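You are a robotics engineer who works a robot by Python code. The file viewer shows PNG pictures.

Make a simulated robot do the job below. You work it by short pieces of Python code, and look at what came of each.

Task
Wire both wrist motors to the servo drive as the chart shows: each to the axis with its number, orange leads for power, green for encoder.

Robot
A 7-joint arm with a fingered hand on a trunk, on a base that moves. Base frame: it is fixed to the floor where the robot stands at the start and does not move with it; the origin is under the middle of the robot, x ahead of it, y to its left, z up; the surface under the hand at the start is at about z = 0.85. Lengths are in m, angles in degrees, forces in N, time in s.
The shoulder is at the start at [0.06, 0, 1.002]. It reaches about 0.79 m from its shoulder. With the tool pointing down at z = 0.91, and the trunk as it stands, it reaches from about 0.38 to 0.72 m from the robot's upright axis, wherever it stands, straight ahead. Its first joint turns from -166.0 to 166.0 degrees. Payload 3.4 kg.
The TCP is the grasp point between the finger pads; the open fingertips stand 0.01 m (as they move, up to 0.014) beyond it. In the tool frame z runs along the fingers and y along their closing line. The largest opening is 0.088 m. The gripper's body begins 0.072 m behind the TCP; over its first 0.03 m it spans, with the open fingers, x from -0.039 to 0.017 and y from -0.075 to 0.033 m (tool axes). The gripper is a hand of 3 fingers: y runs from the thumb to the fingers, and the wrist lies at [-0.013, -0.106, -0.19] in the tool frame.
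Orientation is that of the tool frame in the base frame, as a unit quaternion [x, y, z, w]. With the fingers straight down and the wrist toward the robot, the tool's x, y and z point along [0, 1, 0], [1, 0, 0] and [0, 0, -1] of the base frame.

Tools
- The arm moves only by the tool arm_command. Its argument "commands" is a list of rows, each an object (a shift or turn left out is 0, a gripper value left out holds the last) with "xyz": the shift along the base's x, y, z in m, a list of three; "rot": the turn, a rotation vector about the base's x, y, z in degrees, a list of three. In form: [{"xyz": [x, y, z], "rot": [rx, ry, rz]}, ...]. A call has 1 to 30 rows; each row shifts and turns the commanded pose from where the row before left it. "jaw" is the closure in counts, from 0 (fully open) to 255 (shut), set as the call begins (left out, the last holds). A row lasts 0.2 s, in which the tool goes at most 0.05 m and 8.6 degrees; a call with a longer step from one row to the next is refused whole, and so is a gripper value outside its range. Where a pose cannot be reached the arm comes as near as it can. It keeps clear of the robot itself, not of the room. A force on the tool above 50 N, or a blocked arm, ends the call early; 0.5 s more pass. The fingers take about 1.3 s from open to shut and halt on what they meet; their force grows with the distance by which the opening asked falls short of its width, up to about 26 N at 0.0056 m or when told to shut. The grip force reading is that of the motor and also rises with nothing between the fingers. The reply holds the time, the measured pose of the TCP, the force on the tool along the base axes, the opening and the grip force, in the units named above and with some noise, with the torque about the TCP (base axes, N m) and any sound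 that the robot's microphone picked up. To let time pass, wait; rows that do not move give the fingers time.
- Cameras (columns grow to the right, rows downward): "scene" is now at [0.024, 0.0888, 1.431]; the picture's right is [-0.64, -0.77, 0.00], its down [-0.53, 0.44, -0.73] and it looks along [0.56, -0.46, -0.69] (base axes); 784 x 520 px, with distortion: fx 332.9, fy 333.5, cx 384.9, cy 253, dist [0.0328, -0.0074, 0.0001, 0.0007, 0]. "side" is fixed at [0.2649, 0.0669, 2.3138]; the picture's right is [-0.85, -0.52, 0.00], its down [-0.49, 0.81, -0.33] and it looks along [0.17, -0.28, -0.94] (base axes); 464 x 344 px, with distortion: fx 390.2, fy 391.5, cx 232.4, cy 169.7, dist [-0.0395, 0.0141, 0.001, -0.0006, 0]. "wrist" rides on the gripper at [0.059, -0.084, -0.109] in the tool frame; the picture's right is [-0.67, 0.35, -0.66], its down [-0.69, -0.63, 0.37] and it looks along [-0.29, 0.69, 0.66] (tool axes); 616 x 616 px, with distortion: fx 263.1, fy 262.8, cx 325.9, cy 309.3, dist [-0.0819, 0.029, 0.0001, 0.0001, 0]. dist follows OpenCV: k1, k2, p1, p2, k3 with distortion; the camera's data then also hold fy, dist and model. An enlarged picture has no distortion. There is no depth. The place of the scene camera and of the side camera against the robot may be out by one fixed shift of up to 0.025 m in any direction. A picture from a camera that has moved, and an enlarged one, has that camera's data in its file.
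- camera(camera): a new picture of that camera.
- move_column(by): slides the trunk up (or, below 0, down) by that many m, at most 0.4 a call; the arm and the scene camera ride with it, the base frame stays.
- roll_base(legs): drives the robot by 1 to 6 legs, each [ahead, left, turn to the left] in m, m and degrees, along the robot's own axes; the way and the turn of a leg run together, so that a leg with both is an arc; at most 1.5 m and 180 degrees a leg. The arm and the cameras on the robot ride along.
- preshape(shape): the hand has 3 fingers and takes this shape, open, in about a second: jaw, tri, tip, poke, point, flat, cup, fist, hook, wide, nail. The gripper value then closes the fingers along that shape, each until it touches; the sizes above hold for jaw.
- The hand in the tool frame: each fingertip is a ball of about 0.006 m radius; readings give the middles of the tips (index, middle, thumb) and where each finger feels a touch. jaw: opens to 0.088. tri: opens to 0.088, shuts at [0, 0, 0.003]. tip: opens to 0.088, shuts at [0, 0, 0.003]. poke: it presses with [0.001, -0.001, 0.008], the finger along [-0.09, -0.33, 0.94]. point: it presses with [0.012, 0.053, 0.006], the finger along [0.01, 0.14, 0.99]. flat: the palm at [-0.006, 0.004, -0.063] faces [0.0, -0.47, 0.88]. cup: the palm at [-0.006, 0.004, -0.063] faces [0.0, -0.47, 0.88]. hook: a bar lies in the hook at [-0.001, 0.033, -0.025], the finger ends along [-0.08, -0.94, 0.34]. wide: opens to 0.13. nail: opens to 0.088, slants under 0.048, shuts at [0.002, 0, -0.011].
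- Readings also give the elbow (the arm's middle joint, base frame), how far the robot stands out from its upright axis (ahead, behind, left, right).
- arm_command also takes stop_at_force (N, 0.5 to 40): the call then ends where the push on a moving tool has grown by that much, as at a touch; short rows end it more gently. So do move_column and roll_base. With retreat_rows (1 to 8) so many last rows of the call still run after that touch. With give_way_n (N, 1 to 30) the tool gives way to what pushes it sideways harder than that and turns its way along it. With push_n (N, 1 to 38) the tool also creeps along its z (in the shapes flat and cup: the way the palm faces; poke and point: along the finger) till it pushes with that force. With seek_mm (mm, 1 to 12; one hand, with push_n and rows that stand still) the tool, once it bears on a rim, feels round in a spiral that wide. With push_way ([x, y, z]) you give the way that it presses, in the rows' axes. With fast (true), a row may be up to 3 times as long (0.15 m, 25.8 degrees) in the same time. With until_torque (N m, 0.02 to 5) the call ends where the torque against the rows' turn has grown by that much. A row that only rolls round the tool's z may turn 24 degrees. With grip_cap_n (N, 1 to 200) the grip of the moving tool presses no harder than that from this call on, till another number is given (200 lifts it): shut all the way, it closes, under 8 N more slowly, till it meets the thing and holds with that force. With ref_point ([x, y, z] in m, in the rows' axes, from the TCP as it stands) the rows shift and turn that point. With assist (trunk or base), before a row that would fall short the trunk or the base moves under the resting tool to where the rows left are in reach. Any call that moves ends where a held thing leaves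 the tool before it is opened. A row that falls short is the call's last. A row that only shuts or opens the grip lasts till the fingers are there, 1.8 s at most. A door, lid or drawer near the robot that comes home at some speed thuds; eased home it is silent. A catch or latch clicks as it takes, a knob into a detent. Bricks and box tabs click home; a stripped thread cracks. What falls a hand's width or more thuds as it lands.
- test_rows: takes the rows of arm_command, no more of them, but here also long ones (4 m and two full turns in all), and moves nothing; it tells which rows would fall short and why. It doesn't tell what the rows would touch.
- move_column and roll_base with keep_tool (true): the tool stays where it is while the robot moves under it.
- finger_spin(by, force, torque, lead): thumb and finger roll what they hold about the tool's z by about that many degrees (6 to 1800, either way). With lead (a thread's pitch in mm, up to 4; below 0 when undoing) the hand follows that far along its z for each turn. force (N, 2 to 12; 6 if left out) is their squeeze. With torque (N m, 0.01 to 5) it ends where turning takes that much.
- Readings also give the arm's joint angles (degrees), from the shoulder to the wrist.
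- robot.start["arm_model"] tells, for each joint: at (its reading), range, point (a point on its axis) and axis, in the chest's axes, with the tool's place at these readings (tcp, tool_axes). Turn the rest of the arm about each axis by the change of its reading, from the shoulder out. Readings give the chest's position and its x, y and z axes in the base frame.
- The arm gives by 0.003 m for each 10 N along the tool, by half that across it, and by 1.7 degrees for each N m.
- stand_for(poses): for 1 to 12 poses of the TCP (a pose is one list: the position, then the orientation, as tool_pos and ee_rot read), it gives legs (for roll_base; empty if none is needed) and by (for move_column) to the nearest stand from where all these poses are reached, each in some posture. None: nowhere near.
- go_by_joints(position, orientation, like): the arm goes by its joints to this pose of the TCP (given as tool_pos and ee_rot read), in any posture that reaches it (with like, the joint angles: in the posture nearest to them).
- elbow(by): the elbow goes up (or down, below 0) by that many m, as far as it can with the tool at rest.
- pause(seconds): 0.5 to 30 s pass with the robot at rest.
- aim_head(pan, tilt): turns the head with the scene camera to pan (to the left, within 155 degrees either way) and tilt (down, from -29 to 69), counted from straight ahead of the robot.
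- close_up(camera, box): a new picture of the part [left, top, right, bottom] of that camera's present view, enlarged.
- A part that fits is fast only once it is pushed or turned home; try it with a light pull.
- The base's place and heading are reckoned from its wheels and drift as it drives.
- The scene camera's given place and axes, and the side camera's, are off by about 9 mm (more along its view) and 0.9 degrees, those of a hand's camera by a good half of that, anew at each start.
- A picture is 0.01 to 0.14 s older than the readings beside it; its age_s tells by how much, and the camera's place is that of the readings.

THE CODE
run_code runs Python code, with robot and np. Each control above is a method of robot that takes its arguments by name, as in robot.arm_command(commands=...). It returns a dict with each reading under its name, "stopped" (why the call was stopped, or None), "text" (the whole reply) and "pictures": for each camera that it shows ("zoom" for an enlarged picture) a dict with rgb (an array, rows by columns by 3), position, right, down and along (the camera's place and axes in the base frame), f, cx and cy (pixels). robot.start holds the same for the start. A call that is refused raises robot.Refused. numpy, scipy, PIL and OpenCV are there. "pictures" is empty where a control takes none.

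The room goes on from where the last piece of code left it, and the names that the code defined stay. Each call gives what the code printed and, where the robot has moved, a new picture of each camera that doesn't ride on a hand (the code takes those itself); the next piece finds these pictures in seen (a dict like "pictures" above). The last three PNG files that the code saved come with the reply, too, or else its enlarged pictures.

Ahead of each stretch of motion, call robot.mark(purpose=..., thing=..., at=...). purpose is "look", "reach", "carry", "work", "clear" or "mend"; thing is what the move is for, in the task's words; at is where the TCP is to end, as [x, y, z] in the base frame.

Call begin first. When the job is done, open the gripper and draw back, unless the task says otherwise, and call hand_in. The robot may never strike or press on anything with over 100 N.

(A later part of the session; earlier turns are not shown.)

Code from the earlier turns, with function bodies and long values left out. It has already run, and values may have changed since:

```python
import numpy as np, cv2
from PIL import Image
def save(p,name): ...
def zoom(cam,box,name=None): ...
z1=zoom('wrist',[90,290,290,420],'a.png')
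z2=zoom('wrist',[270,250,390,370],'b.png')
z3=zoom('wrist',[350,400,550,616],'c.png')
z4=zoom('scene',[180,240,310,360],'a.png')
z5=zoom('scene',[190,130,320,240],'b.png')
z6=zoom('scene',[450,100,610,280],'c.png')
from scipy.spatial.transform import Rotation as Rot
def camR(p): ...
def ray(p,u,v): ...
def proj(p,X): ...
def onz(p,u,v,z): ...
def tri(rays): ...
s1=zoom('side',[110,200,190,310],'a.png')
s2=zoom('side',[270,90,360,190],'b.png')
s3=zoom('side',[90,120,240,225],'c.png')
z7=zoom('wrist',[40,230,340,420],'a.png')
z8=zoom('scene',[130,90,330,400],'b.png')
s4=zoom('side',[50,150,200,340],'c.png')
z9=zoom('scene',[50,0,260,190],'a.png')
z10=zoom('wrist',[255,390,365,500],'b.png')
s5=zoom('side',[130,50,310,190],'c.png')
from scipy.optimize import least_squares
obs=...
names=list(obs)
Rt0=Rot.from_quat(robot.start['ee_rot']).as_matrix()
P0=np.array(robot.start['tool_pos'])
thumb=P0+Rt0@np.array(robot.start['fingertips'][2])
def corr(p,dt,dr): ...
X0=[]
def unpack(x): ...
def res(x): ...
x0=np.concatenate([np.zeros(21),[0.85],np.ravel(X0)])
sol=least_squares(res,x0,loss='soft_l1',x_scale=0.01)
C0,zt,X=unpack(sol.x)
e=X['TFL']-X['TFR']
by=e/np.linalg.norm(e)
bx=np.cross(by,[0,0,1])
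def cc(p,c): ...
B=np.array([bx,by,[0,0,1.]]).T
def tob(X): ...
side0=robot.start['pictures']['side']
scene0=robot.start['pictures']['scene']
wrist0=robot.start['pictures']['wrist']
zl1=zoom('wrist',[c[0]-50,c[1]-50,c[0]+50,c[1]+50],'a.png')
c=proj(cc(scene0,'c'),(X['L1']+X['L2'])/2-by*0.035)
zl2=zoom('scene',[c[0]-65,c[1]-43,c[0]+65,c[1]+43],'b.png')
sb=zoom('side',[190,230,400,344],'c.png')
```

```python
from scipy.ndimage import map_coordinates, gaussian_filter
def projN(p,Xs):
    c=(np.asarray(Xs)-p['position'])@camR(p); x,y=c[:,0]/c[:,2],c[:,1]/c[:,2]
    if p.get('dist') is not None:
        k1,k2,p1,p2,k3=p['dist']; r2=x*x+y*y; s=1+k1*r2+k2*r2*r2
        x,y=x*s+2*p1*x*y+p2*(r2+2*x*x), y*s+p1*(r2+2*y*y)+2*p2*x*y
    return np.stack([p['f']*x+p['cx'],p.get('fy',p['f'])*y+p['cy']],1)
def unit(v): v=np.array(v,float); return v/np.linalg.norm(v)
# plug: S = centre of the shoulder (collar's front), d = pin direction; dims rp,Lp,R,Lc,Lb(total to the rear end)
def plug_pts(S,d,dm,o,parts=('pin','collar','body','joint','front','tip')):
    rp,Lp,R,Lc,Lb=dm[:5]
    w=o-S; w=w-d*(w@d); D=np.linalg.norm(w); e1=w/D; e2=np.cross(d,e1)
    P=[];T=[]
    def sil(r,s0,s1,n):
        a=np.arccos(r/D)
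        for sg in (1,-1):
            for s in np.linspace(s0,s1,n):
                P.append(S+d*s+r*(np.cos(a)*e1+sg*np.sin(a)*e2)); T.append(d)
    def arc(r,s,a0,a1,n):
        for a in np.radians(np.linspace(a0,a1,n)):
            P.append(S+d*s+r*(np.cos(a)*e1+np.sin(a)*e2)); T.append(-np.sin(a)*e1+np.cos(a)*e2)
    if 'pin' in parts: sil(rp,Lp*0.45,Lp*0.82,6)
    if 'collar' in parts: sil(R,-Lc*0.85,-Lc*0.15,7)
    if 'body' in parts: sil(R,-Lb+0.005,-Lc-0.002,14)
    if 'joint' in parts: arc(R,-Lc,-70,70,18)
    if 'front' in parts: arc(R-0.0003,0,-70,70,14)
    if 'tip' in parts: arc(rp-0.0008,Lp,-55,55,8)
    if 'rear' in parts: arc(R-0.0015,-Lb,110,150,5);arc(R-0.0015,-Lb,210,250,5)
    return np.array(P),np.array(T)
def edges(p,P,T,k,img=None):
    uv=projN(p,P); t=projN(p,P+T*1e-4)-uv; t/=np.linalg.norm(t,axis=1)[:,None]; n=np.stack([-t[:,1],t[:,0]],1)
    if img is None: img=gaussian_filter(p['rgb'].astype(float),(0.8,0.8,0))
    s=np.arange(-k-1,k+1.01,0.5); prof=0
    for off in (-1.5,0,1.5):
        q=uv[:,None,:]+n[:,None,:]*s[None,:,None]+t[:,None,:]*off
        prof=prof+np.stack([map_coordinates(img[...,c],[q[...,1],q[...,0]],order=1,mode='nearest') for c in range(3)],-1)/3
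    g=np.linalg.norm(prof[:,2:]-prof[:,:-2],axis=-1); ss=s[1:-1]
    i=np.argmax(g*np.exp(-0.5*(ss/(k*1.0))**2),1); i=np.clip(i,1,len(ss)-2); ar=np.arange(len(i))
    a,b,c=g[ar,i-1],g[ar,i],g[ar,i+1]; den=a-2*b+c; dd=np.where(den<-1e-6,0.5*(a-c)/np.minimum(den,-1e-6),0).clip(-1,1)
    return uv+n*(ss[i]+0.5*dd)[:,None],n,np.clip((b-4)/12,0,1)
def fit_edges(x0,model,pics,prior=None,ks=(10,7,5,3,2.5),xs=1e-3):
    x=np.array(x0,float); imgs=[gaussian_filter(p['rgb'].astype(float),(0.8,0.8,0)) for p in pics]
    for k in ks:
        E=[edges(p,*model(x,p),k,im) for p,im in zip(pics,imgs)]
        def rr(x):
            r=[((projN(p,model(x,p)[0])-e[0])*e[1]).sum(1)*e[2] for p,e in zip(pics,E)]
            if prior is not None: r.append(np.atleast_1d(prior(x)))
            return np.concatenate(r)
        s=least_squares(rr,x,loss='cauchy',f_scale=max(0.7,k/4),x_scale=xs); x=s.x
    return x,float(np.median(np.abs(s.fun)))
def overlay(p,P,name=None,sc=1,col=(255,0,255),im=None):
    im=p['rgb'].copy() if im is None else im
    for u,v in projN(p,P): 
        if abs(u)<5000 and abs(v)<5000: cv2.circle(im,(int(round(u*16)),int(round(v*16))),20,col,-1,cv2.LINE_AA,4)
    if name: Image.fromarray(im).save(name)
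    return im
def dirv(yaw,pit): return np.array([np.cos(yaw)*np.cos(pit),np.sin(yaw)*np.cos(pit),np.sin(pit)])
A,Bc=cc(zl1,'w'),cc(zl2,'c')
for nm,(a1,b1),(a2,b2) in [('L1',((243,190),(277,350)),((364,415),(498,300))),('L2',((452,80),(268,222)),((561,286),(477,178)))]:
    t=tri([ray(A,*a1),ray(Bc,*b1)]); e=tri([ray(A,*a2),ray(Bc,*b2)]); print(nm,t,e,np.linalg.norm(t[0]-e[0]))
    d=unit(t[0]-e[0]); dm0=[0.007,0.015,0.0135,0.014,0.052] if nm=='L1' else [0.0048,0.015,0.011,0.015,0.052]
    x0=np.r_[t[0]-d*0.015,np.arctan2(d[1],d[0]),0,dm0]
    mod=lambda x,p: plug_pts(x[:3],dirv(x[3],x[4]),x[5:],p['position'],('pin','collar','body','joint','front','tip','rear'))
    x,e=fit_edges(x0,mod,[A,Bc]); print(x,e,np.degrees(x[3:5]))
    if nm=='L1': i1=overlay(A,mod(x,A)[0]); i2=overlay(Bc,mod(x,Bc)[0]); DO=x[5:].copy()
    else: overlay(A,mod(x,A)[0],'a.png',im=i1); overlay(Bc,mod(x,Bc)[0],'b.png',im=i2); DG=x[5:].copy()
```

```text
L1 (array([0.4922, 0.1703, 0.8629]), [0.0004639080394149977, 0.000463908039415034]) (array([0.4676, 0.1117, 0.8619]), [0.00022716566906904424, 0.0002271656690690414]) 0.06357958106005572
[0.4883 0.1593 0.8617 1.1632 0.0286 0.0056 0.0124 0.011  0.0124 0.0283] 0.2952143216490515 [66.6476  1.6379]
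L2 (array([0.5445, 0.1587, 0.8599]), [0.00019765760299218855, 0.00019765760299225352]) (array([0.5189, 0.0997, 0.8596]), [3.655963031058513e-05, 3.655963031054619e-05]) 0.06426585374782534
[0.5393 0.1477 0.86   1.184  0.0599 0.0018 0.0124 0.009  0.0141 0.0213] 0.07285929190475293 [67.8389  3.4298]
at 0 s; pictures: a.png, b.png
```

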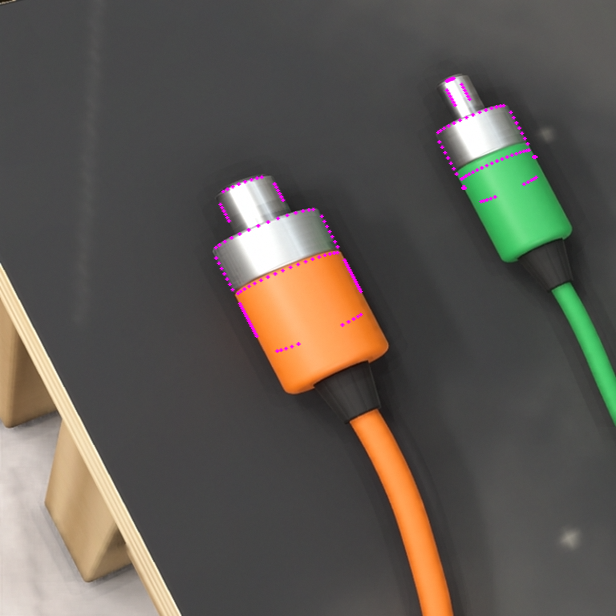

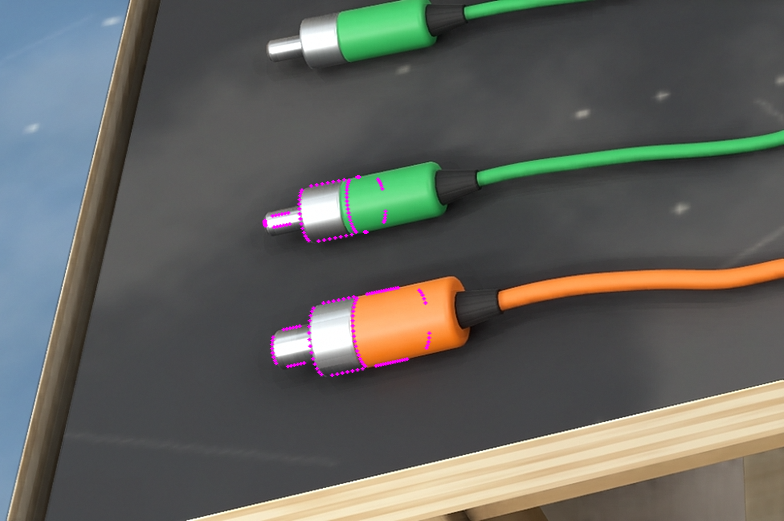

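```python
for nm,S0,dm0 in [('L1',[0.4883,0.1593,0.8617,1.1632,0],[0.0057,0.0122,0.011,0.012,0.040]),('L2',[0.5393,0.1477,0.860,1.17,0],[0.0039,0.0122,0.009,0.012,0.040])]:
    x0=np.r_[S0,dm0]
    x,e=fit_edges(x0,mod,[A,Bc],prior=lambda x:(x[5:]-dm0)/0.001,ks=(5,4,3,2.5)); print(x*1000,e,np.degrees(x[3:5]))
    if nm=='L1': i1=overlay(A,mod(x,A)[0]); i2=overlay(Bc,mod(x,Bc)[0]); DO=x[5:].copy()
    else: overlay(A,mod(x,A)[0],'a.png',im=i1); overlay(Bc,mod(x,Bc)[0],'b.png',im=i2); DG=x[5:].copy()
am=robot.start['arm_model']; q_at=np.array(am['at']); JP=np.array(am['point']); JA=np.array([unit(a) for a in am['axis']]); JR=np.array(am['range'])
T0=np.array(am['tcp']); TA=np.array(am['tool_axes']).T
def fk(q):
    R=np.eye(3); t=np.zeros(3); pts=[]
    for i in range(7):
        pts.append(R@JP[i]+t)
        Ri=Rot.from_rotvec(JA[i]*np.radians(q[i]-q_at[i])).as_matrix()
        t=t+R@(JP[i]-Ri@JP[i]); R=R@Ri
    return R@T0+t,R@TA,np.array(pts)
def ik(P,R,q0,w=0.02):
    def r(q):
        p,Rr,pts=fk(q)
        return np.r_[(p-P)*1000,Rot.from_matrix(Rr@R.T).as_rotvec()*300,w*q[2],0.002*(q-q0)]
    s=least_squares(r,np.clip(q0,JR[:,0]+.1,JR[:,1]-.1),bounds=(JR[:,0],JR[:,1]),max_nfev=60)
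    return s.x,np.linalg.norm(s.fun[:6])
def toolR(d,tilt,sgn=1,roll=0):
    # d: pin direction; sgn=+1: pin along tool +x, -1: along tool -x; tilt leans the fingers toward the pin
    d=unit(d); dn=unit(np.array([0,0,-1.])+d*d[2]); t=np.radians(tilt)
    z=dn*np.cos(t)+d*np.sin(t); x=sgn*(d*np.cos(t)-dn*np.sin(t)); R=np.array([x,np.cross(z,x),z]).T
    return Rot.from_rotvec(d*np.radians(roll)).as_matrix()@R
def chk(stand,zc,items):
    a,l,h=stand; Rb=Rot.from_euler('z',h,degrees=True).as_matrix(); q=q_at.copy()
    for nm,P,R in items:
        q,e=ik(Rb.T@(np.array(P)-[a,l,zc]),Rb.T@R,q); print('  ',nm,q.round(0),round(e,1),'elbow',(Rb@fk(q)[2][3]+[a,l,zc]).round(2))
ex,ey=np.array([1.,0,0]),np.array([0,1.,0])
itL=[('L4',(0.615,0.275,0.86),toolR(ey,25)),('M6P',(0.705,0.296,0.902),toolR(ex,25)),('L3',(0.513,0.335,0.86),toolR(ey,25)),('M6E',(0.705,0.233,0.902),toolR(ex,25)),
     ('L2',(0.437,0.325,0.86),toolR(ey,25)),('A5E',(0.705,-0.028,0.902),toolR(ex,25)),('L1',(0.385,0.315,0.86),toolR(ey,25)),('A5P',(0.705,0.034,0.902),toolR(ex,25))]
for st,zc in [((0.06,0.15,0),1.05),((0.06,0.25,0),1.05),((0.06,0.35,0),1.05),((0.06,0.2,0),1.11)]:
    print(st,zc); chk(st,zc,itL)
for uv in [(147,176),(63,320),(300,255),(160,178),(72,290)]: print('base',[onz(cc(sb,'s'),*uv,z)[:2].round(3) for z in (0.05,0.15)])
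```

```text
[ 488.3703  159.2718  861.4034 1161.5328   15.261     5.6114   12.4362   10.9762   11.8716   40.0086] 0.3836735701596611 [66.5509  0.8744]
[ 539.3812  147.4858  859.4439 1171.0807   19.8964    1.8246   12.7747    8.9642   11.8237   39.8872] 0.2671962053592614 [67.098  1.14 ]
(0.06, 0.15, 0) 1.05
   L4 [ -5.  33.  -0. 109.  99.  17. -80.] 0.0 elbow [0.29 0.16 1.25]
   M6P [-27.  64.   0.  45. 134. -75. -41.] 0.0 elbow [0.34 0.26 1.14]
   L3 [-16.  20.   2. 131. -27. -16.  55.] 0.0 elbow [0.24 0.18 1.28]
   M6E [-32.  56. -20.  61. -31.  62. 134.] 0.1 elbow [0.33 0.26 1.17]
   L2 [-31.  10. -10. 147. -18. -21.  50.] 4.4 elbow [0.19 0.19 1.3 ]
   A5E [  3.  48.  -9.  74. -46.  40. 123.] 0.0 elbow [0.34 0.13 1.2 ]
   L1 [-71.  13. -47. 147. -37. -19.  75.] 49.5 elbow [0.17 0.22 1.3 ]
   A5P [-17.  50. -28.  76. -28.  39. 120.] 0.1 elbow [0.33 0.2  1.2 ]
(0.06, 0.25, 0) 1.05
   L4 [ 10.  34.   0. 108.  86.  26. -78.] 0.0 elbow [0.29 0.22 1.25]
   M6P [-14.  52.   5.  66. 126. -64. -38.] 0.0 elbow [0.34 0.31 1.18]
   L3 [   1.   18.   -0.  135.  119.   24. -107.] 0.0 elbow [0.23 0.25 1.29]
   M6E [-10.  48.  -0.  73. 128. -56. -42.] 0.0 elbow [0.33 0.29 1.2 ]
   L2 [ -26.   12.  -31.  147.  117.   32. -105.] 17.4 elbow [0.2  0.27 1.3 ]
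   A5E [ 17.  53.  -4.  64. 136. -37. -70.] 0.0 elbow [0.34 0.18 1.18]
   L1 [-51.  22. -63. 147. 105.  46. -94.] 59.1 elbow [0.21 0.32 1.29]
   A5P [  7.  49.  -9.  71. 137. -38. -62.] 0.0 elbow [0.34 0.22 1.19]
(0.06, 0.35, 0) 1.05
   L4 [ 23.  38.   0.  99.  72.  35. -74.] 0.0 elbow [0.29 0.27 1.23]
   M6P [ -1.  47.   8.  75. 120. -55. -41.] 0.0 elbow [0.33 0.36 1.2 ]
   L3 [ 47.  23.  28. 130.  89.  23. -98.] 0.0 elbow [0.22 0.26 1.28]
   M6E [  2.  46.   0.  76. 125. -47. -48.] 0.0 elbow [0.33 0.34 1.21]
   L2 [  29.   12.   -0.  145.   95.   36. -107.] 0.0 elbow [0.2  0.31 1.3 ]
   A5E [ 29.  68.   0.  38. 146. -41. -91.] 0.0 elbow [0.34 0.23 1.12]
   L1 [ 121.   68.   81.  147.  112.  -25. -162.] 23.7 elbow [0.02 0.12 1.14]
   A5P [ 33.  59.  20.  57. 116. -44. -69.] 0.1 elbow [0.33 0.23 1.16]
(0.06, 0.2, 0) 1.11
   L4 [  2.  43.  -1. 107. 111.  23. -99.] 0.0 elbow [0.32 0.19 1.28]
   M6P [-22.  63.  -0.  57. 130. -64. -34.] 0.0 elbow [0.35 0.29 1.2 ]
   L3 [  3.  32.  11. 131. -25. -26.  40.] 0.0 elbow [0.29 0.2  1.31]
   M6E [-15.  58.   2.  67. 125. -57. -34.] 0.0 elbow [0.35 0.26 1.22]
   L2 [-15.  26.  -6. 147. -25. -38.  46.] 3.5 elbow [0.26 0.23 1.33]
   A5E [  9.  57.  -7.  69. 129. -33. -55.] 0.0 elbow [0.35 0.16 1.22]
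   L1 [-70.  55. -55. 147. 143.  62. -91.] 47.7 elbow [0.22 0.4  1.24]
   A5P [  3.  54.  -6.  74. 125. -38. -46.] 0.0 elbow [0.35 0.18 1.23]
base [array([ 0.217, -0.207]), array([ 0.219, -0.195])]
base [array([0.223, 0.195]), array([0.224, 0.189])]
base [array([-0.206, -0.238]), array([-0.185, -0.225])]
base [array([ 0.186, -0.22 ]), array([ 0.19 , -0.207])]
base [array([0.24 , 0.126]), array([0.241, 0.123])]
at 0 s; pictures: a.png, b.png
```

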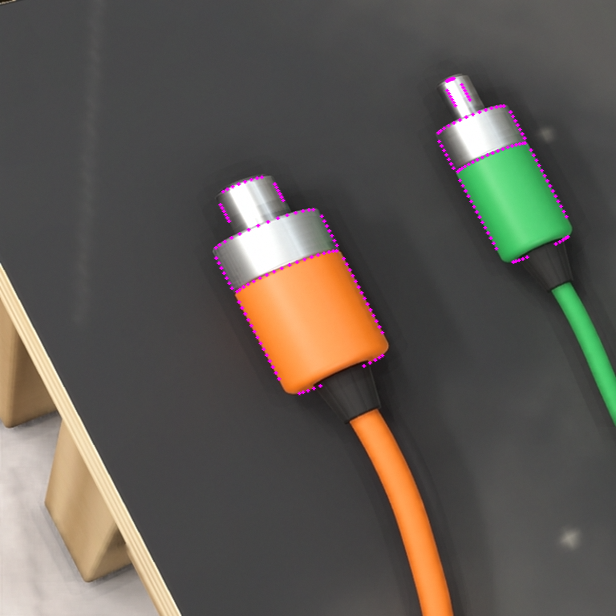

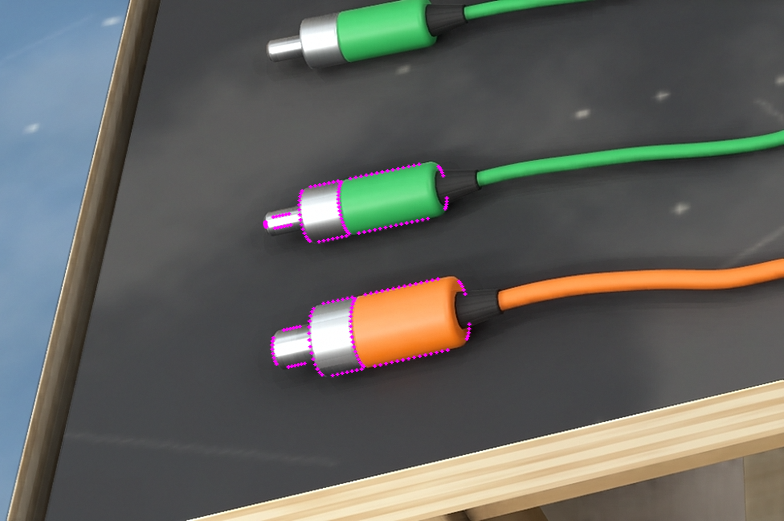

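```python
DO=np.array([0.00575,0.0125,0.011,0.012,0.040]); DG=np.array([0.00375,0.0125,0.009,0.012,0.040])
sc=cc(scene0,'c')
for uv in [(278,484),(293,476),(244,490),(262,482)]: print('leg foot',tob(onz(sc,*uv,0.0)))
zz=zoom('scene',[150,330,450,520],'a.png')
itL=[('L4',(0.615,0.275,0.86),toolR(ey,25)),('M6P',(0.705,0.296,0.902),toolR(ex,25,1,25)),('L3',(0.513,0.335,0.86),toolR(ey,25)),('M6E',(0.705,0.233,0.902),toolR(ex,25,1,20)),
     ('L2',(0.437,0.325,0.86),toolR(ey,25)),('A5E',(0.705,-0.028,0.902),toolR(ex,25)),('L1',(0.385,0.315,0.86),toolR(ey,25)),('A5P',(0.705,0.034,0.902),toolR(ex,25))]
def chk2(stand,zc,items,seeds):
    a,l,h=stand; Rb=Rot.from_euler('z',h,degrees=True).as_matrix()
    for nm,P,R in items:
        out=[]
        for s in seeds:
            q,e=ik(Rb.T@(np.array(P)-[a,l,zc]),Rb.T@R,np.array(s,float),w=0.05); out.append((q.round(0).astype(int).tolist(),round(e,1)))
        print('  ',nm,*out)
for st,zc in [((0.065,0.03,0),1.08),((0.065,0.07,0),1.11)]:
    print(st,zc); chk2(st,zc,itL,[[0,40,0,90,-30,30,90]])
d4=dirv(np.radians(-72),0)
itR=[('R4-',(0.658,-0.51,0.86),toolR(d4,20,-1)),('A6P-',(0.705,-0.117,0.902),toolR(ex,20,-1)),('R3-',(0.513,-0.45,0.86),toolR(-ey,20,-1)),('A6E-',(0.705,-0.18,0.902),toolR(ex,20,-1)),
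('R2-',(0.442,-0.455,0.86),toolR(-ey,20,-1)),('M5E-',(0.705,-0.442,0.902),toolR(ex,20,-1,-25)),('R1-',(0.386,-0.47,0.86),toolR(-ey,20,-1)),('M5P-',(0.705,-0.38,0.902),toolR(ex,20,-1,-20))]
itR2=[('R3+',(0.513,-0.45,0.86),toolR(-ey,25)),('A6E+',(0.705,-0.18,0.902),toolR(ex,25)),
('R2+',(0.442,-0.455,0.86),toolR(-ey,25)),('M5E+',(0.705,-0.442,0.902),toolR(ex,25)),('R1+',(0.386,-0.47,0.86),toolR(-ey,25)),('M5P+',(0.705,-0.38,0.902),toolR(ex,25))]
for st,zc in [((0.065,-0.24,0),1.09)]:
    print(st,zc); chk2(st,zc,itR,[[0,40,0,90,30,30,-90]]); chk2(st,zc,itR2,[[0,40,0,90,-30,70,150],[0,40,0,90,150,-70,-30]])
```

```text
leg foot [0.3648 0.393  0.    ]
leg foot [0.3744 0.3405 0.    ]
leg foot [0.3798 0.5073 0.    ]
leg foot [0.3864 0.4471 0.    ]
(0.065, 0.03, 0) 1.08
   L4 ([-22, 41, 0, 101, -40, -8, 72], np.float64(0.0))
   M6P ([-31, 72, 0, 31, -24, 69, 141], np.float64(0.0))
   L3 ([-37, 33, 0, 117, 22, -15, 23], np.float64(0.0))
   M6E ([-27, 61, 0, 50, -30, 62, 142], np.float64(0.0))
   L2 ([-45, 25, 0, 133, 28, -23, 23], np.float64(0.0))
   A5E ([-6, 49, 0, 77, -56, 49, 141], np.float64(0.0))
   L1 ([-52, 20, 0, 142, 34, -28, 24], np.float64(0.0))
   A5P ([-13, 51, 0, 73, -54, 55, 143], np.float64(0.0))
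(0.065, 0.07, 0) 1.11
   L4 ([-17, 44, 0, 104, -39, -14, 66], np.float64(0.0))
   M6P ([-27, 65, 0, 48, -26, 58, 143], np.float64(0.0))
   L3 ([-32, 36, 0, 122, 5, -21, 35], np.float64(0.0))
   M6E ([-23, 59, 0, 60, -32, 54, 143], np.float64(0.0))
   L2 ([-39, 29, 0, 137, 13, -30, 33], np.float64(0.0))
   A5E ([-1, 53, 0, 77, -60, 44, 143], np.float64(0.0))
   L1 ([-45, 26, 0, 147, 18, -37, 34], np.float64(0.0))
   A5P ([-8, 54, 0, 75, -58, 50, 145], np.float64(0.0))
(0.065, -0.24, 0) 1.09
   R4- ([31, 53, 0, 78, 58, 19, -107], np.float64(0.0))
   A6P- ([-2, 57, 0, 61, 49, 52, -123], np.float64(0.0))
   R3- ([29, 28, 0, 125, -12, -15, -23], np.float64(0.0))
   A6E- ([5, 58, 0, 60, 48, 57, -127], np.float64(0.0))
   R2- ([38, 21, 0, 139, -24, -22, -19], np.float64(0.0))
   M5E- ([23, 73, 0, 27, 20, 71, -128], np.float64(0.0))
   R1- ([0, 26, -48, 146, 132, 38, -172], np.float64(0.1))
   M5P- ([19, 64, 0, 44, 25, 64, -128], np.float64(0.0))
   R3+ ([-5, 64, -30, 69, -3, 83, 172], np.float64(0.0)) ([13, 60, 0, 69, 152, -87, 6], np.float64(0.0))
   A6E+ ([-19, 56, 0, 66, -51, 60, 145], np.float64(0.0)) ([-19, 56, 0, 66, 129, -60, -35], np.float64(0.0))
   R2+ ([-10, 53, -34, 93, -5, 70, 172], np.float64(0.0)) ([16, 47, 0, 93, 150, -76, 10], np.float64(0.0))
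   M5E+ ([11, 52, 0, 74, -59, 38, 130], np.float64(0.0)) ([11, 52, 0, 74, 121, -38, -50], np.float64(0.0))
   R1+ ([-10, 47, -36, 107, -9, 62, 172], np.float64(0.0)) ([21, 40, 0, 107, 146, -69, 11], np.float64(0.0))
   M5P+ ([4, 50, 0, 77, -59, 42, 137], np.float64(0.0)) ([4, 50, 0, 77, 121, -42, -43], np.float64(0.0))
at 0 s; pictures: a.png
```

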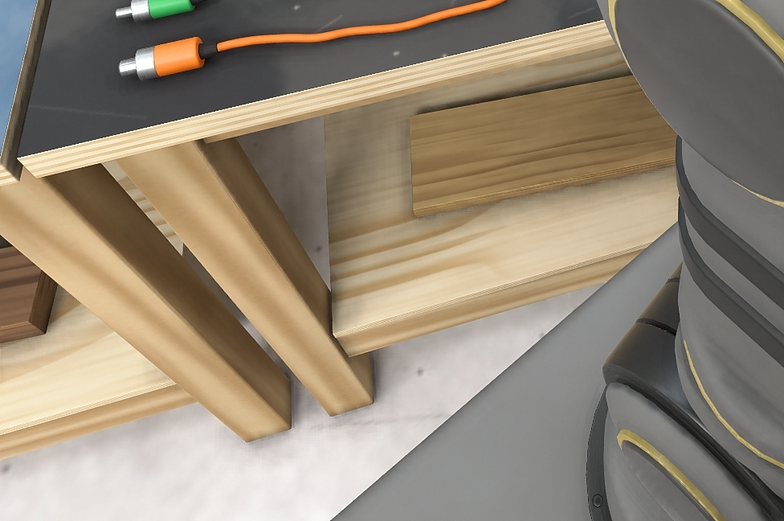

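```python
for z in (0.3,0.5,0.7,0.8):
    print(z,[onz(sc,*uv,z)[:2].round(3) for uv in [(337,518),(408,412),(533,518),(515,480)]],[onz(cc(sb,'s'),*uv,z)[:2].round(3) for uv in [(165,205),(103,340),(262,250)]])
zz=zoom('side',[210,255,330,344],'a.png')
zz=zoom('wrist',[0,440,180,616],'b.png')
```

```text
0.3 [array([0.226, 0.105]), array([ 0.304, -0.217]), array([-0.096, -0.293]), array([-0.019, -0.328])] [array([ 0.156, -0.142]), array([0.133, 0.17 ]), array([-0.077, -0.17 ])]
0.5 [array([0.189, 0.106]), array([ 0.253, -0.158]), array([-0.076, -0.221]), array([-0.012, -0.249])] [array([ 0.166, -0.122]), array([0.145, 0.159]), array([-0.043, -0.147])]
0.7 [array([0.152, 0.107]), array([ 0.202, -0.099]), array([-0.055, -0.148]), array([-0.005, -0.17 ])] [array([ 0.177, -0.101]), array([0.158, 0.149]), array([-0.009, -0.123])]
0.8 [array([0.133, 0.108]), array([ 0.176, -0.069]), array([-0.044, -0.112]), array([-0.001, -0.131])] [array([ 0.182, -0.091]), array([0.165, 0.143]), array([ 0.008, -0.111])]
at 0 s; pictures: a.png, b.png
```

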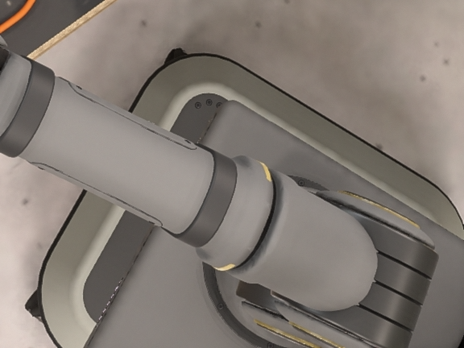

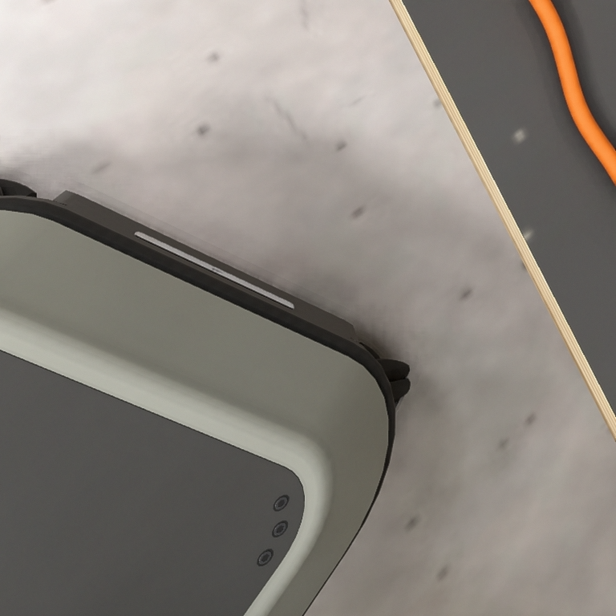

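```python
def brief(r):
    print({k:r[k] for k in ('stopped','clock','tool_pos','ft_force','wrist_torque','finger_gap','grasp_force','joint angles') if k in r}, 'base',r.get('robot x, y, heading'),'chest z',r.get('chest position',[0,0,0])[2])
    extra=[l for l in r['text'].split('\n') if l.split(':')[0] not in robot.start]
    if extra: print('  >>',extra)
LOG=[]; cur=robot.start
def upd(r,show=True):
    global cur; cur=r; LOG.append({k:v for k,v in r.items() if k!='pictures'})
    if show: brief(r)
    return r
def pose(): return np.array(cur['tool_pos']),Rot.from_quat(cur['ee_rot']).as_matrix()
yaw0=np.arctan2(bx[1],bx[0]); D=(0.07*bx+0.035*by)
v=Rot.from_euler('z',-yaw0/2).apply(D)*(yaw0/2)/np.sin(yaw0/2)
gL4=X['L4']-by*0.04
robot.mark(purpose='reach',thing='left plug of the far orange power lead',at=gL4.tolist())
r=upd(robot.roll_base(legs=[[float(v[0]),float(v[1]),float(np.degrees(yaw0))]]))
r=upd(robot.move_column(by=0.085,keep_tool=True))
r=upd(robot.aim_head(pan=0,tilt=43))
print(r['text'])
w1=robot.camera(camera='wrist')['pictures']['wrist']; save(w1,'a.png')
```

```text
{'stopped': None, 'clock': 1.8, 'tool_pos': [0.5203, -0.1379, 1.2052], 'ft_force': [-0.7, -0.3, -0.5], 'wrist_torque': [-0.02, 0.0, 0.0], 'finger_gap': 0.0873, 'grasp_force': 0.0, 'joint angles': [-9.8, -3.9, -3.0, 75.2, -4.5, 72.0, 6.7]} base [0.075, 0.002, -23.6] chest z 1.0024
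{'stopped': None, 'clock': 3.6, 'tool_pos': [0.5206, -0.1369, 1.2061], 'ft_force': [0.8, -0.4, 0.5], 'wrist_torque': [0.01, -0.02, -0.01], 'finger_gap': 0.0873, 'grasp_force': 0.0, 'joint angles': [-10.2, -9.5, -3.2, 96.7, -5.7, 56.0, 8.5]} base [0.0749, 0.0021, -23.5] chest z 1.0835
{'stopped': None, 'clock': 5.0, 'tool_pos': [0.5207, -0.1368, 1.2066], 'ft_force': [-0.6, -0.5, -0.7], 'wrist_torque': [0.01, 0.0, -0.04], 'finger_gap': 0.0873, 'grasp_force': 0.0, 'joint angles': [-10.3, -9.4, -3.2, 96.6, -5.7, 56.1, 8.5]} base [0.0749, 0.0021, -23.5] chest z 1.0836
clock: 5.0
tool_pos: [0.5207, -0.1368, 1.2066]
ee_rot: [0.836, 0.548, -0.001, 0.001]
ft_force: [-0.6, -0.5, -0.7]
wrist_torque: [0.01, 0.0, -0.04]
finger_gap: 0.0873
grasp_force: 0.0
shape: jaw
fingertips: [[0.0042, 0.0487, 0.0019], [-0.0089, 0.0504, 0.0031], [-0.0001, -0.0499, 0.0005]]
joint angles: [-10.3, -9.4, -3.2, 96.6, -5.7, 56.1, 8.5]
elbow: [0.1225, -0.0211, 1.346]
trunk travel left (down, up): [-0.56, 0.03]
robot x, y, heading: [0.0749, 0.0021, -23.5]
stands out: [0.527, 0.261, 0.275, 0.278]
chest position: [0.0763, 0.0046, 1.0836]
chest axes: [[0.9168, -0.3993, 0.0005], [0.3993, 0.9168, -0.0006], [-0.0002, 0.0007, 1.0]]
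head pan, tilt: [-0.1, 43.1]
at 5 s; pictures: scene, side, a.png
```

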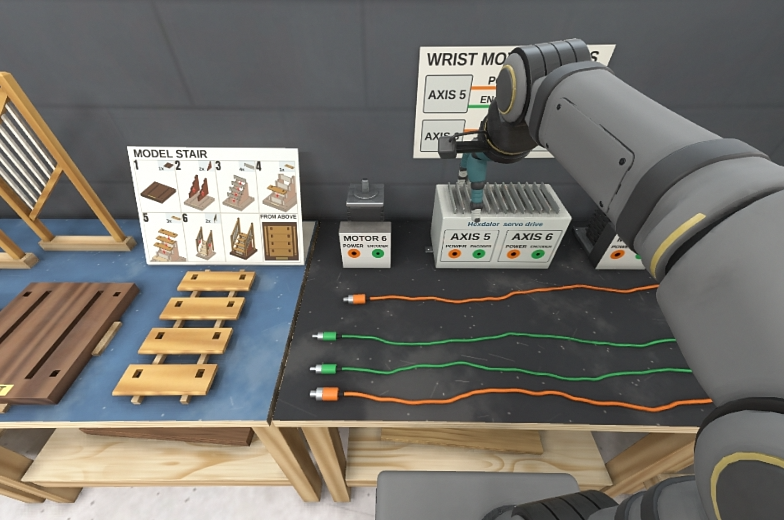

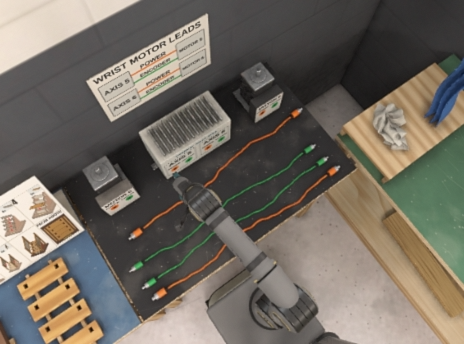

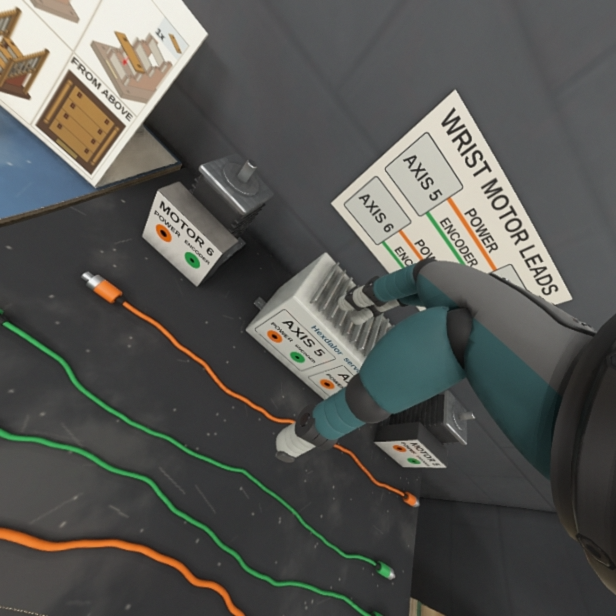

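```python
SOCK=['M6P','M6E','A5P','A5E','A6P','A6E','M5P','M5E']
SK={n:X[n].copy() for n in SOCK}; NB=bx.copy(); RR=0.019
# hand-eye / head corrections, kept in the camera's own frame
def tocam(p,dt,dr): R=camR(p); return R.T@dt,R.T@dr
CAL={'wrist':np.r_[tocam(wrist0,*C0['w'])],'scene':np.r_[tocam(scene0,*C0['c'])],'side':np.r_[tocam(side0,*C0['s'])]}
def cal(p,cam=None,c=None):
    c=CAL[cam or p['cam']] if c is None else c; R=camR(p); return corr(p,R@c[:3],R@c[3:])
FULL={}
def snap(cam):
    r=robot.camera(camera=cam); p=r['pictures'][cam]; p['cam']=cam; FULL[cam]=p; return p
SZ={'wrist':(616,616),'scene':(784,520),'side':(464,344)}
def zoom_at(cam,Xs,margin=1.25,name=None,minz=6):
    p=cal(FULL[cam]); Xs=np.atleast_2d(Xs)
    if ((Xs-p['position'])@p['along']).min()<0.02: return None
    uv=projN(p,Xs); c=(uv.min(0)+uv.max(0))/2; W,H=SZ[cam]
    if not(8<c[0]<W-8 and 8<c[1]<H-8): return None
    s=max(1/minz,(np.ptp(uv[:,0])*margin+10)/W,(np.ptp(uv[:,1])*margin+10)/H); s=min(s,0.95)
    c=np.clip(c,[s*W/2,s*H/2],[W-s*W/2,H-s*H/2])
    z=zoom(cam,[float(c[0]-s*W/2),float(c[1]-s*H/2),float(c[0]+s*W/2),float(c[1]+s*H/2)],name); z['cam']=cam; z['tool']=pose(); return z
def cmask(rgb,kind):
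    h=cv2.cvtColor(rgb,cv2.COLOR_RGB2HSV); H,S,V=h[...,0].astype(int),h[...,1],h[...,2]
    return ((H>=4)&(H<=19)&(S>120)&(V>90)) if kind=='P' else ((H>=52)&(H<=80)&(S>80)&(V>55))
def circ(c,n,r,N=48):
    u=np.cross([0,0,1.],n); w=np.array([0,0,1.]); a=np.linspace(0,2*np.pi,N,endpoint=False)[:,None]
    return c+r*(np.cos(a)*u+np.sin(a)*w), -np.sin(a)*u+np.cos(a)*w
def ring_meas(cam,n,keep=None):
    z=zoom_at(cam,circ(SK[n],NB,RR+0.004)[0])
    if z is None: return None
    p=cal(z); m=cmask(z['rgb'],n[-1]).astype(np.uint8); uv=projN(p,circ(SK[n],NB,RR)[0]); area=cv2.contourArea(uv.astype(np.float32))
    k,lab,st,cen=cv2.connectedComponentsWithStats(m); best=None
    for i in range(1,k):
        if 0.25*area<st[i,4]<1.6*area:
            dd=np.linalg.norm(cen[i]-uv.mean(0))
            if best is None or dd<best[0]: best=(dd,i)
    if best is None or best[0]>np.ptp(uv,axis=0).max()*0.8: return None
    cn=max(cv2.findContours((lab==best[1]).astype(np.uint8),cv2.RETR_EXTERNAL,cv2.CHAIN_APPROX_NONE)[0],key=len)[:,0,:].astype(float)
    t=np.roll(cn,-4,0)-np.roll(cn,4,0); t/=np.linalg.norm(t,axis=1)[:,None]+1e-9; nn=np.stack([-t[:,1],t[:,0]],1)
    if ((cn-cn.mean(0))*nn).sum()<0: nn=-nn
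    img=z['rgb'].astype(float); s=np.arange(-4,4.01,0.25); q=cn[:,None]+nn[:,None]*s[None,:,None]
    pr=np.stack([map_coordinates(img[...,c],[q[...,1],q[...,0]],order=1,mode='nearest') for c in range(3)],-1)
    i_,o_=pr[:,:4].mean(1),pr[:,-4:].mean(1); dv=o_-i_; f=((pr-i_[:,None])*dv[:,None]).sum(-1)/((dv*dv).sum(-1)[:,None]+1e-6)
    e=s[0]-0.125+0.25*(1-f.clip(0,1)).sum(1); H,W=m.shape
    ok=(o_.min(1)>105)&(np.ptp(o_,axis=1)<40)&(cn[:,0]>4)&(cn[:,0]<W-5)&(cn[:,1]>4)&(cn[:,1]<H-5)
    pts=(cn+nn*e[:,None])[ok]
    if len(pts)<40: return None
    # robust ellipse
    best=None; rng=np.random.default_rng(0)
    def ed(E,P):
        (cx,cy),(a,b),an=E; R=Rot.from_euler('z',an,degrees=True).as_matrix()[:2,:2]; l=(P-[cx,cy])@R; a,b=max(a/2,1e-3),max(b/2,1e-3)
        F=(l[:,0]/a)**2+(l[:,1]/b)**2-1; return F/(2*np.hypot(l[:,0]/a**2,l[:,1]/b**2)+1e-9)
    for it in range(80):
        E=cv2.fitEllipse(pts[rng.choice(len(pts),7,replace=False)].astype(np.float32)); inl=np.abs(ed(E,pts))<0.7
        if best is None or inl.sum()>best.sum(): best=inl
    E=cv2.fitEllipse(pts[best].astype(np.float32)); best=np.abs(ed(E,pts))<0.8; pts=pts[best]
    cov=len(pts)/ (0.9*cv2.arcLength(uv.astype(np.float32),True))
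    if cov<0.45: return None
    return dict(n=n,p=z,pts=pts[np.linspace(0,len(pts)-1,32).astype(int)],cov=cov,E=E)
def ring_res(o,p,c,nb,r):
    d=np.c_[(o['pts'][:,0]-p['cx'])/p['f'],(o['pts'][:,1]-p['cy'])/p['f'],np.ones(len(o['pts']))]@camR(p).T
    t=((c-p['position'])@nb)/(d@nb); Y=p['position']+d*t[:,None]; u=Y-c; u/=np.linalg.norm(u,axis=1)[:,None]
    Q=c+r*u; uv=projN(p,Q); T=projN(p,Q+1e-4*np.cross(nb,u))-uv; T/=np.linalg.norm(T,axis=1)[:,None]
    dd=o['pts']-uv; return dd[:,0]*T[:,1]-dd[:,1]*T[:,0]
VIEWS=[]
def look_rings(cam,ns=SOCK,fresh=True):
    if fresh: snap(cam)
    os_=[o for o in (ring_meas(cam,n) for n in ns) if o]
    print(cam,[(o['n'],round(o['cov'],2),(np.array(o['E'][0])-proj(cal(o['p']),SK[o['n']])).round(1).tolist()) for o in os_])
    if os_: VIEWS.append(dict(cam=cam,obs=os_))
    return os_
a=look_rings('wrist'); b=look_rings('scene'); c=look_rings('side')
def show_ring(o,name):
    im=o['p']['rgb'].copy()
    for u,v in o['pts']: cv2.circle(im,(int(u*16),int(v*16)),20,(255,0,255),-1,cv2.LINE_AA,4)
    Image.fromarray(im).save(name)
show_ring(a[0],'a.png'); show_ring(b[0],'b.png')
```

```text
wrist [('M6P', 0.83, [-5.1, -1.1]), ('M6E', 0.83, [-4.7, 0.3]), ('A5P', 0.84, [-4.6, 6.2]), ('A5E', 0.84, [-3.5, 4.9]), ('A6P', 0.85, [-3.3, 4.9]), ('M5P', 0.86, [-6.0, 7.4]), ('M5E', 0.84, [-4.9, 5.6])]
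scene [('M6P', 0.85, [6.9, -0.2]), ('M6E', 0.85, [6.7, -0.4]), ('A5P', 0.85, [7.7, 1.2]), ('A5E', 0.85, [7.3, 0.1]), ('A6P', 0.85, [7.1, -0.6]), ('A6E', 0.85, [6.9, -0.8]), ('M5P', 0.85, [7.5, 1.6])]
side [('M6P', 0.81, [-1.1, -1.1]), ('M6E', 0.79, [-0.9, -0.9]), ('A5P', 0.78, [-0.0, -0.1]), ('A5E', 0.79, [-1.1, -0.9]), ('A6P', 0.76, [-1.4, -1.3]), ('A6E', 0.78, [-1.6, -1.4]), ('M5P', 0.78, [-1.3, 0.7]), ('M5E', 0.76, [-1.3, -1.2])]
at 5 s; pictures: a.png, b.png
```

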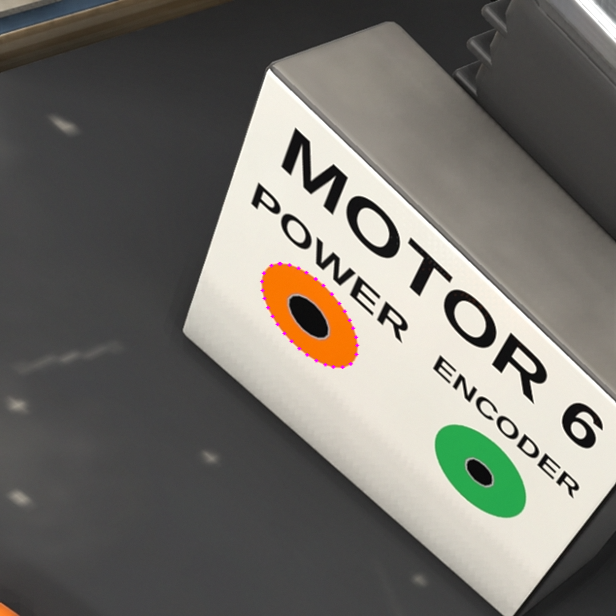

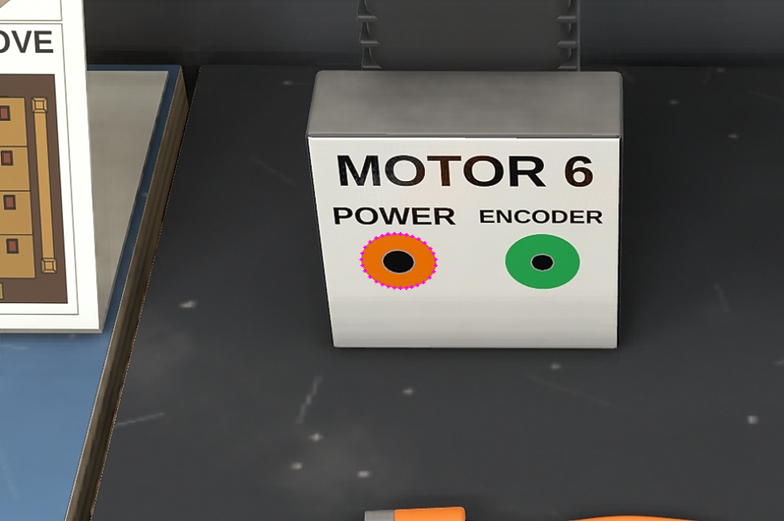

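```python
from scipy.interpolate import CubicSpline, PchipInterpolator
from scipy.spatial.transform import Slerp
CALP={k:v.copy() for k,v in CAL.items()}
def solve_sockets(views=None,verbose=True,fixw=None):
    global NB,RR
    views=VIEWS if views is None else views; nv=len(views)
    y0=np.arctan2(NB[1],NB[0]); l0=np.array([SK[n]@np.cross([0,0,1.],NB) for n in SOCK]); a0=np.array([SK[n]@NB for n in SOCK]); z0=np.array([SK[n][2] for n in SOCK])
    def un(x):
        nb=dirv(x[0],0); lb=np.cross([0,0,1.],nb)
        S={n:nb*x[2+i]+lb*x[10+i]+[0,0,x[18+i]] for i,n in enumerate(SOCK)}
        return nb,x[1],S,{'wrist':x[26:32],'scene':x[32:38],'side':x[38:44]},x[44:].reshape(-1,6)
    x0=np.r_[y0,RR,a0,l0,z0,CAL['wrist'],CAL['scene'],CAL['side'],np.zeros(6*nv)]
    def rr(x):
        nb,r,S,C,V=un(x); out=[(x[2:10]-x[2:10].mean())/0.0005,(x[18:26]-x[18:26].mean())/0.0005,(x[2:26]-x0[2:26])/0.02,
            [(x[10+i]-x[11+i]-(x[10]-x[11]))/0.0002 for i in (2,4,6)],[(x[k+i]-x[k+1+i])/0.0001 for i in (0,2,4,6) for k in (2,18)],
            (C['wrist']-CALP['wrist'])/(np.r_[[0.003]*3,[0.005]*3] if fixw is None else fixw),(C['scene']-CALP['scene'])/np.r_[[0.01]*3,[0.01]*3],(C['side']-CALP['side'])/np.r_[[0.01]*3,[0.01]*3],(V/np.r_[[0.0004]*3,[0.0015]*3]).ravel()]
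        for v,dv in zip(views,V):
            for o in v['obs']: out.append(ring_res(o,cal(o['p'],c=C[v['cam']]+dv),S[o['n']],nb,r)/0.8)
        return np.concatenate(out)
    s=least_squares(rr,x0,x_scale=1e-3,loss='soft_l1',max_nfev=25); nb,r,S,C,V=un(s.x)
    NB=nb; RR=r; CAL.update({k:C[k].copy() for k in C}); SK.update(S)
    for v,dv in zip(views,V): v['dv']=dv
    if verbose:
        cov=np.linalg.pinv(s.jac.T@s.jac); sd=np.sqrt(np.diag(cov))
        print('cost',round(s.cost,1),'yaw',np.degrees(s.x[0]).round(2),'RR',round(r,5),'wrist',(C['wrist'][:3]*1000).round(1),np.degrees(C['wrist'][3:]).round(2),'sd',(sd[26:29]*1000).round(1),'sock sd',(sd[[2,10,18]]*1000).round(1))
        print({n:(tob(S[n])*1000).round(1).tolist() for n in SOCK}); print('view offs',[((dv[:3]*1000).round(1).tolist(),np.degrees(dv[3:]).round(2).tolist()) for dv in V[-3:]])
solve_sockets()
DM={'P':DO,'E':DG}
def plug_zoom(cam,S,d,name=None,m=1.5): 
    e=np.cross(d,[0,0,1.])*0.012
    return zoom_at(cam,[S+d*0.014+e,S+d*0.014-e,S-d*0.052+e,S-d*0.052-e],m,name)
def fit_table_plug(kind,S,d,zs,names=(),ks=(25,16,10,6,4,3),zt=0.8504):
    dm=DM[kind]; ps=[cal(z) for z in zs]
    mod=lambda x,p: plug_pts(x[:3],dirv(x[3],0),dm,p['position'],('collar','body','joint','rear'))
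    x=np.r_[S,np.arctan2(d[1],d[0])]
    x,e=fit_edges(x,mod,ps,prior=lambda x:(x[2]-zt-dm[2])/0.002,ks=ks)
    for p,nm in zip(ps,names): overlay(p,plug_pts(x[:3],dirv(x[3],0),dm,p['position'],('pin','tip','front','collar','body','joint','rear'))[0],nm)
    print('plug',x[:3].round(4),'bench',tob(x[:3]).round(4),'yaw',np.degrees(x[3]-yaw0).round(1),'err',round(e,2))
    return x[:3],dirv(x[3],0)
S4=X['L4']-by*0.0125; S4[2]=0.8614
zs=[plug_zoom('wrist',S4,by),plug_zoom('scene',S4,by)]
S4,d4=fit_table_plug('P',S4,by,zs,['a.png','b.png'],ks=(10,6,4,3))
def rows_path(wps,vmax=0.035,wmax=7.0,start=None,ease=True):
    P,R=pose() if start is None else start
    Ps=np.array([P]+[w[0] for w in wps]); Rs=Rot.from_matrix([R]+[w[1] for w in wps])
    seg=np.array([max(np.linalg.norm(Ps[i+1]-Ps[i])/vmax,np.degrees((Rs[i+1]*Rs[i].inv()).magnitude())/wmax,1e-3) for i in range(len(wps))])
    u=np.r_[0,np.cumsum(seg)]; fp=PchipInterpolator(u,Ps) if len(wps)>1 else (lambda t:Ps[0]+np.outer(t/u[-1],Ps[1]-Ps[0])); fr=Slerp(u,Rs)
    n=max(1,int(np.ceil(u[-1])))
    while True:
        w=np.ones(n)
        if ease and n>=3: w[0]=0.55; w[-1]=0.5
        t=np.r_[0,np.cumsum(w)]/w.sum()*u[-1]; t[-1]=u[-1]; PP=fp(t); RRr=fr(t)
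        dp=np.diff(PP,axis=0); dr=np.degrees((RRr[1:]*RRr[:-1].inv()).as_rotvec())
        if np.linalg.norm(dp,axis=1).max()<=min(0.049,vmax*1.25) and np.linalg.norm(dr,axis=1).max()<=min(8.5,wmax*1.15): break
        n+=1
    return [{'xyz':a.round(5).tolist(),'rot':b.round(3).tolist()} for a,b in zip(dp,dr)]
UP=np.array([0,0,1.]); TILT=25
Rg=toolR(d4,TILT); Ph=S4-d4*0.028+UP*0.065
rows=rows_path([(Ph,Rg)]); print(len(rows)); print(robot.test_rows(commands=rows)['text'])
```

```text
cost 11.1 yaw -23.77 RR 0.01612 wrist [-2.1 -2.2 -1.2] [0.23 0.22 0.07] sd [2.7 2.6 2.6] sock sd [3.5 3.4 4.2]
{'M6P': [731.4, 294.4, 903.4], 'M6E': [731.3, 232.1, 903.4], 'A5P': [731.0, 33.1, 903.5], 'A5E': [730.9, -29.2, 903.5], 'A6P': [730.8, -117.8, 903.5], 'A6E': [730.7, -180.2, 903.5], 'M5P': [730.6, -379.5, 903.3], 'M5E': [730.5, -441.8, 903.4]}
view offs [([-0.0, -0.0, 0.0], [0.01, 0.02, -0.0]), ([-0.0, 0.0, -0.0], [0.01, -0.0, 0.0]), ([0.0, -0.0, -0.0], [-0.01, 0.0, 0.0])]
plug [0.6835 0.0293 0.8594] bench [0.6141 0.3016 0.8594] yaw 93.7 err 0.16
11
every row is in reach
fingertips at the last pose, as now bent (base frame): [[0.721, -0.011, 0.925], [0.718, -0.022, 0.918], [0.627, 0.019, 0.923]]
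at 5 s; pictures: scene, side, a.png, b.png
```

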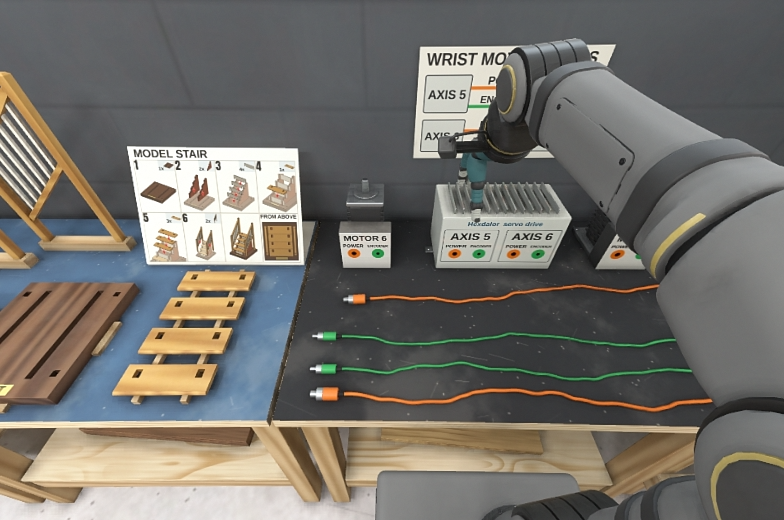

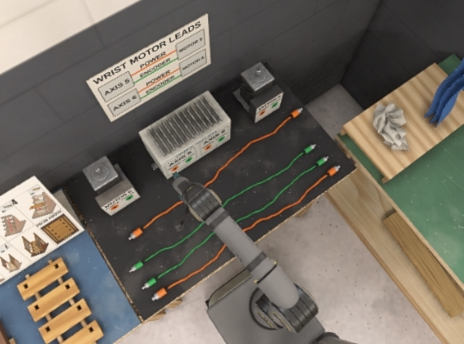

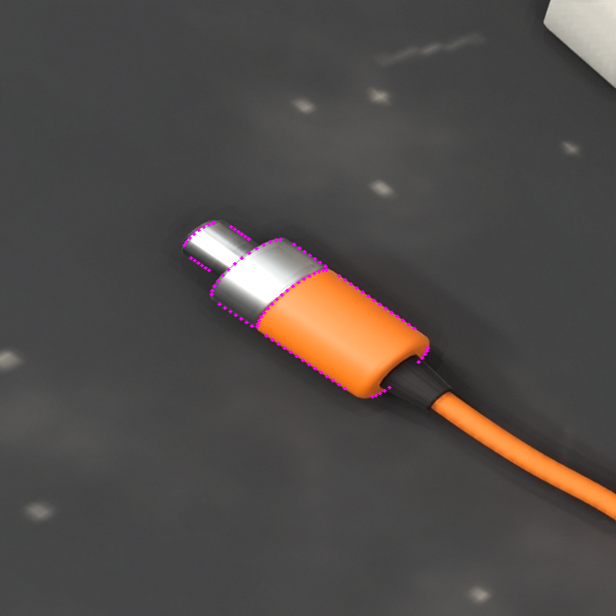

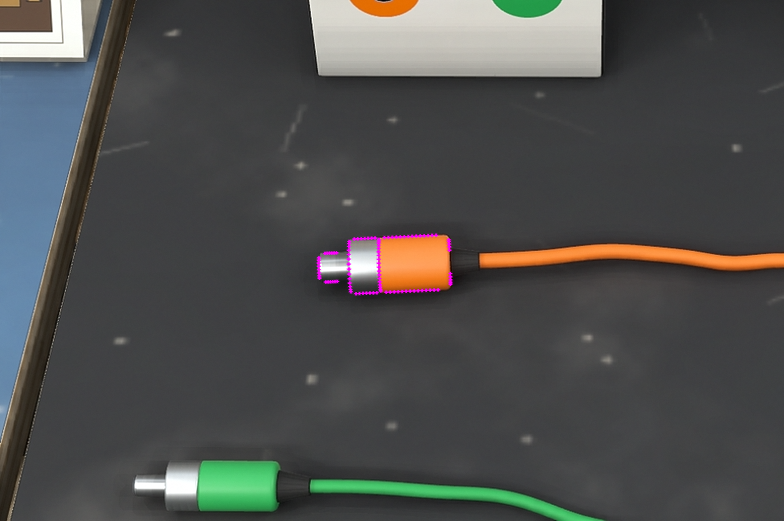

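```python
def jaw_for(g): return int(round(255*(1-g/0.088)))
robot.mark(purpose='reach',thing='left plug of the far orange power lead',at=(S4-d4*0.028).tolist())
r=upd(robot.arm_command(commands=rows,jaw=jaw_for(0.040))); print(r['fingertips'], 'target',Ph, np.degrees(Rot.from_matrix(pose()[1]@Rg.T).as_rotvec()))
w=snap('wrist'); save(w,'a.png')
look_rings('wrist',fresh=False); solve_sockets()
zs=[plug_zoom('wrist',S4,d4)]
S4b,d4b=fit_table_plug('P',S4,d4,zs,['b.png'])
```

```text
{'stopped': None, 'clock': 8.9, 'tool_pos': [0.6735, 0.0027, 0.9258], 'ft_force': [0.3, 0.4, 0.2], 'wrist_torque': [0.01, 0.0, 0.02], 'finger_gap': 0.0406, 'grasp_force': 0.0, 'joint angles': [-3.3, 33.8, 19.5, 102.7, 22.2, 3.1, -1.0]} base [0.0749, 0.0021, -23.5] chest z 1.083
  >> ["joints allow a turn about the tool's z of: [110.0, -120.0]"]
[[0.0055, 0.0256, 0.0027], [-0.0086, 0.0264, 0.003], [0.0003, -0.0269, 0.0027]] target [0.674  0.003  0.9244] [ 0.0612  0.1217 -0.1868]
wrist [('M6P', 1.01, [6.1, -6.1])]
cost 12.2 yaw -23.66 RR 0.01603 wrist [-1.6 -1.9 -1.5] [0.33 0.21 0.  ] sd [2.  2.4 2.2] sock sd [3.  2.4 2.4]
{'M6P': [729.4, 293.6, 906.3], 'M6E': [729.4, 231.6, 906.3], 'A5P': [729.5, 33.7, 906.4], 'A5E': [729.5, -28.3, 906.3], 'A6P': [729.6, -116.3, 906.4], 'A6E': [729.6, -178.4, 906.4], 'M5P': [729.9, -376.6, 906.2], 'M5E': [729.9, -438.6, 906.2]}
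view offs [([0.0, 0.0, 0.0], [0.01, -0.0, 0.0]), ([0.0, -0.0, 0.0], [-0.01, 0.0, -0.0]), ([0.0, -0.0, 0.0], [0.02, 0.01, -0.01])]
plug [0.6827 0.0286 0.8614] bench [0.6135 0.3007 0.8614] yaw 93.8 err 0.1
at 9 s; pictures: scene, side, a.png, b.png
```

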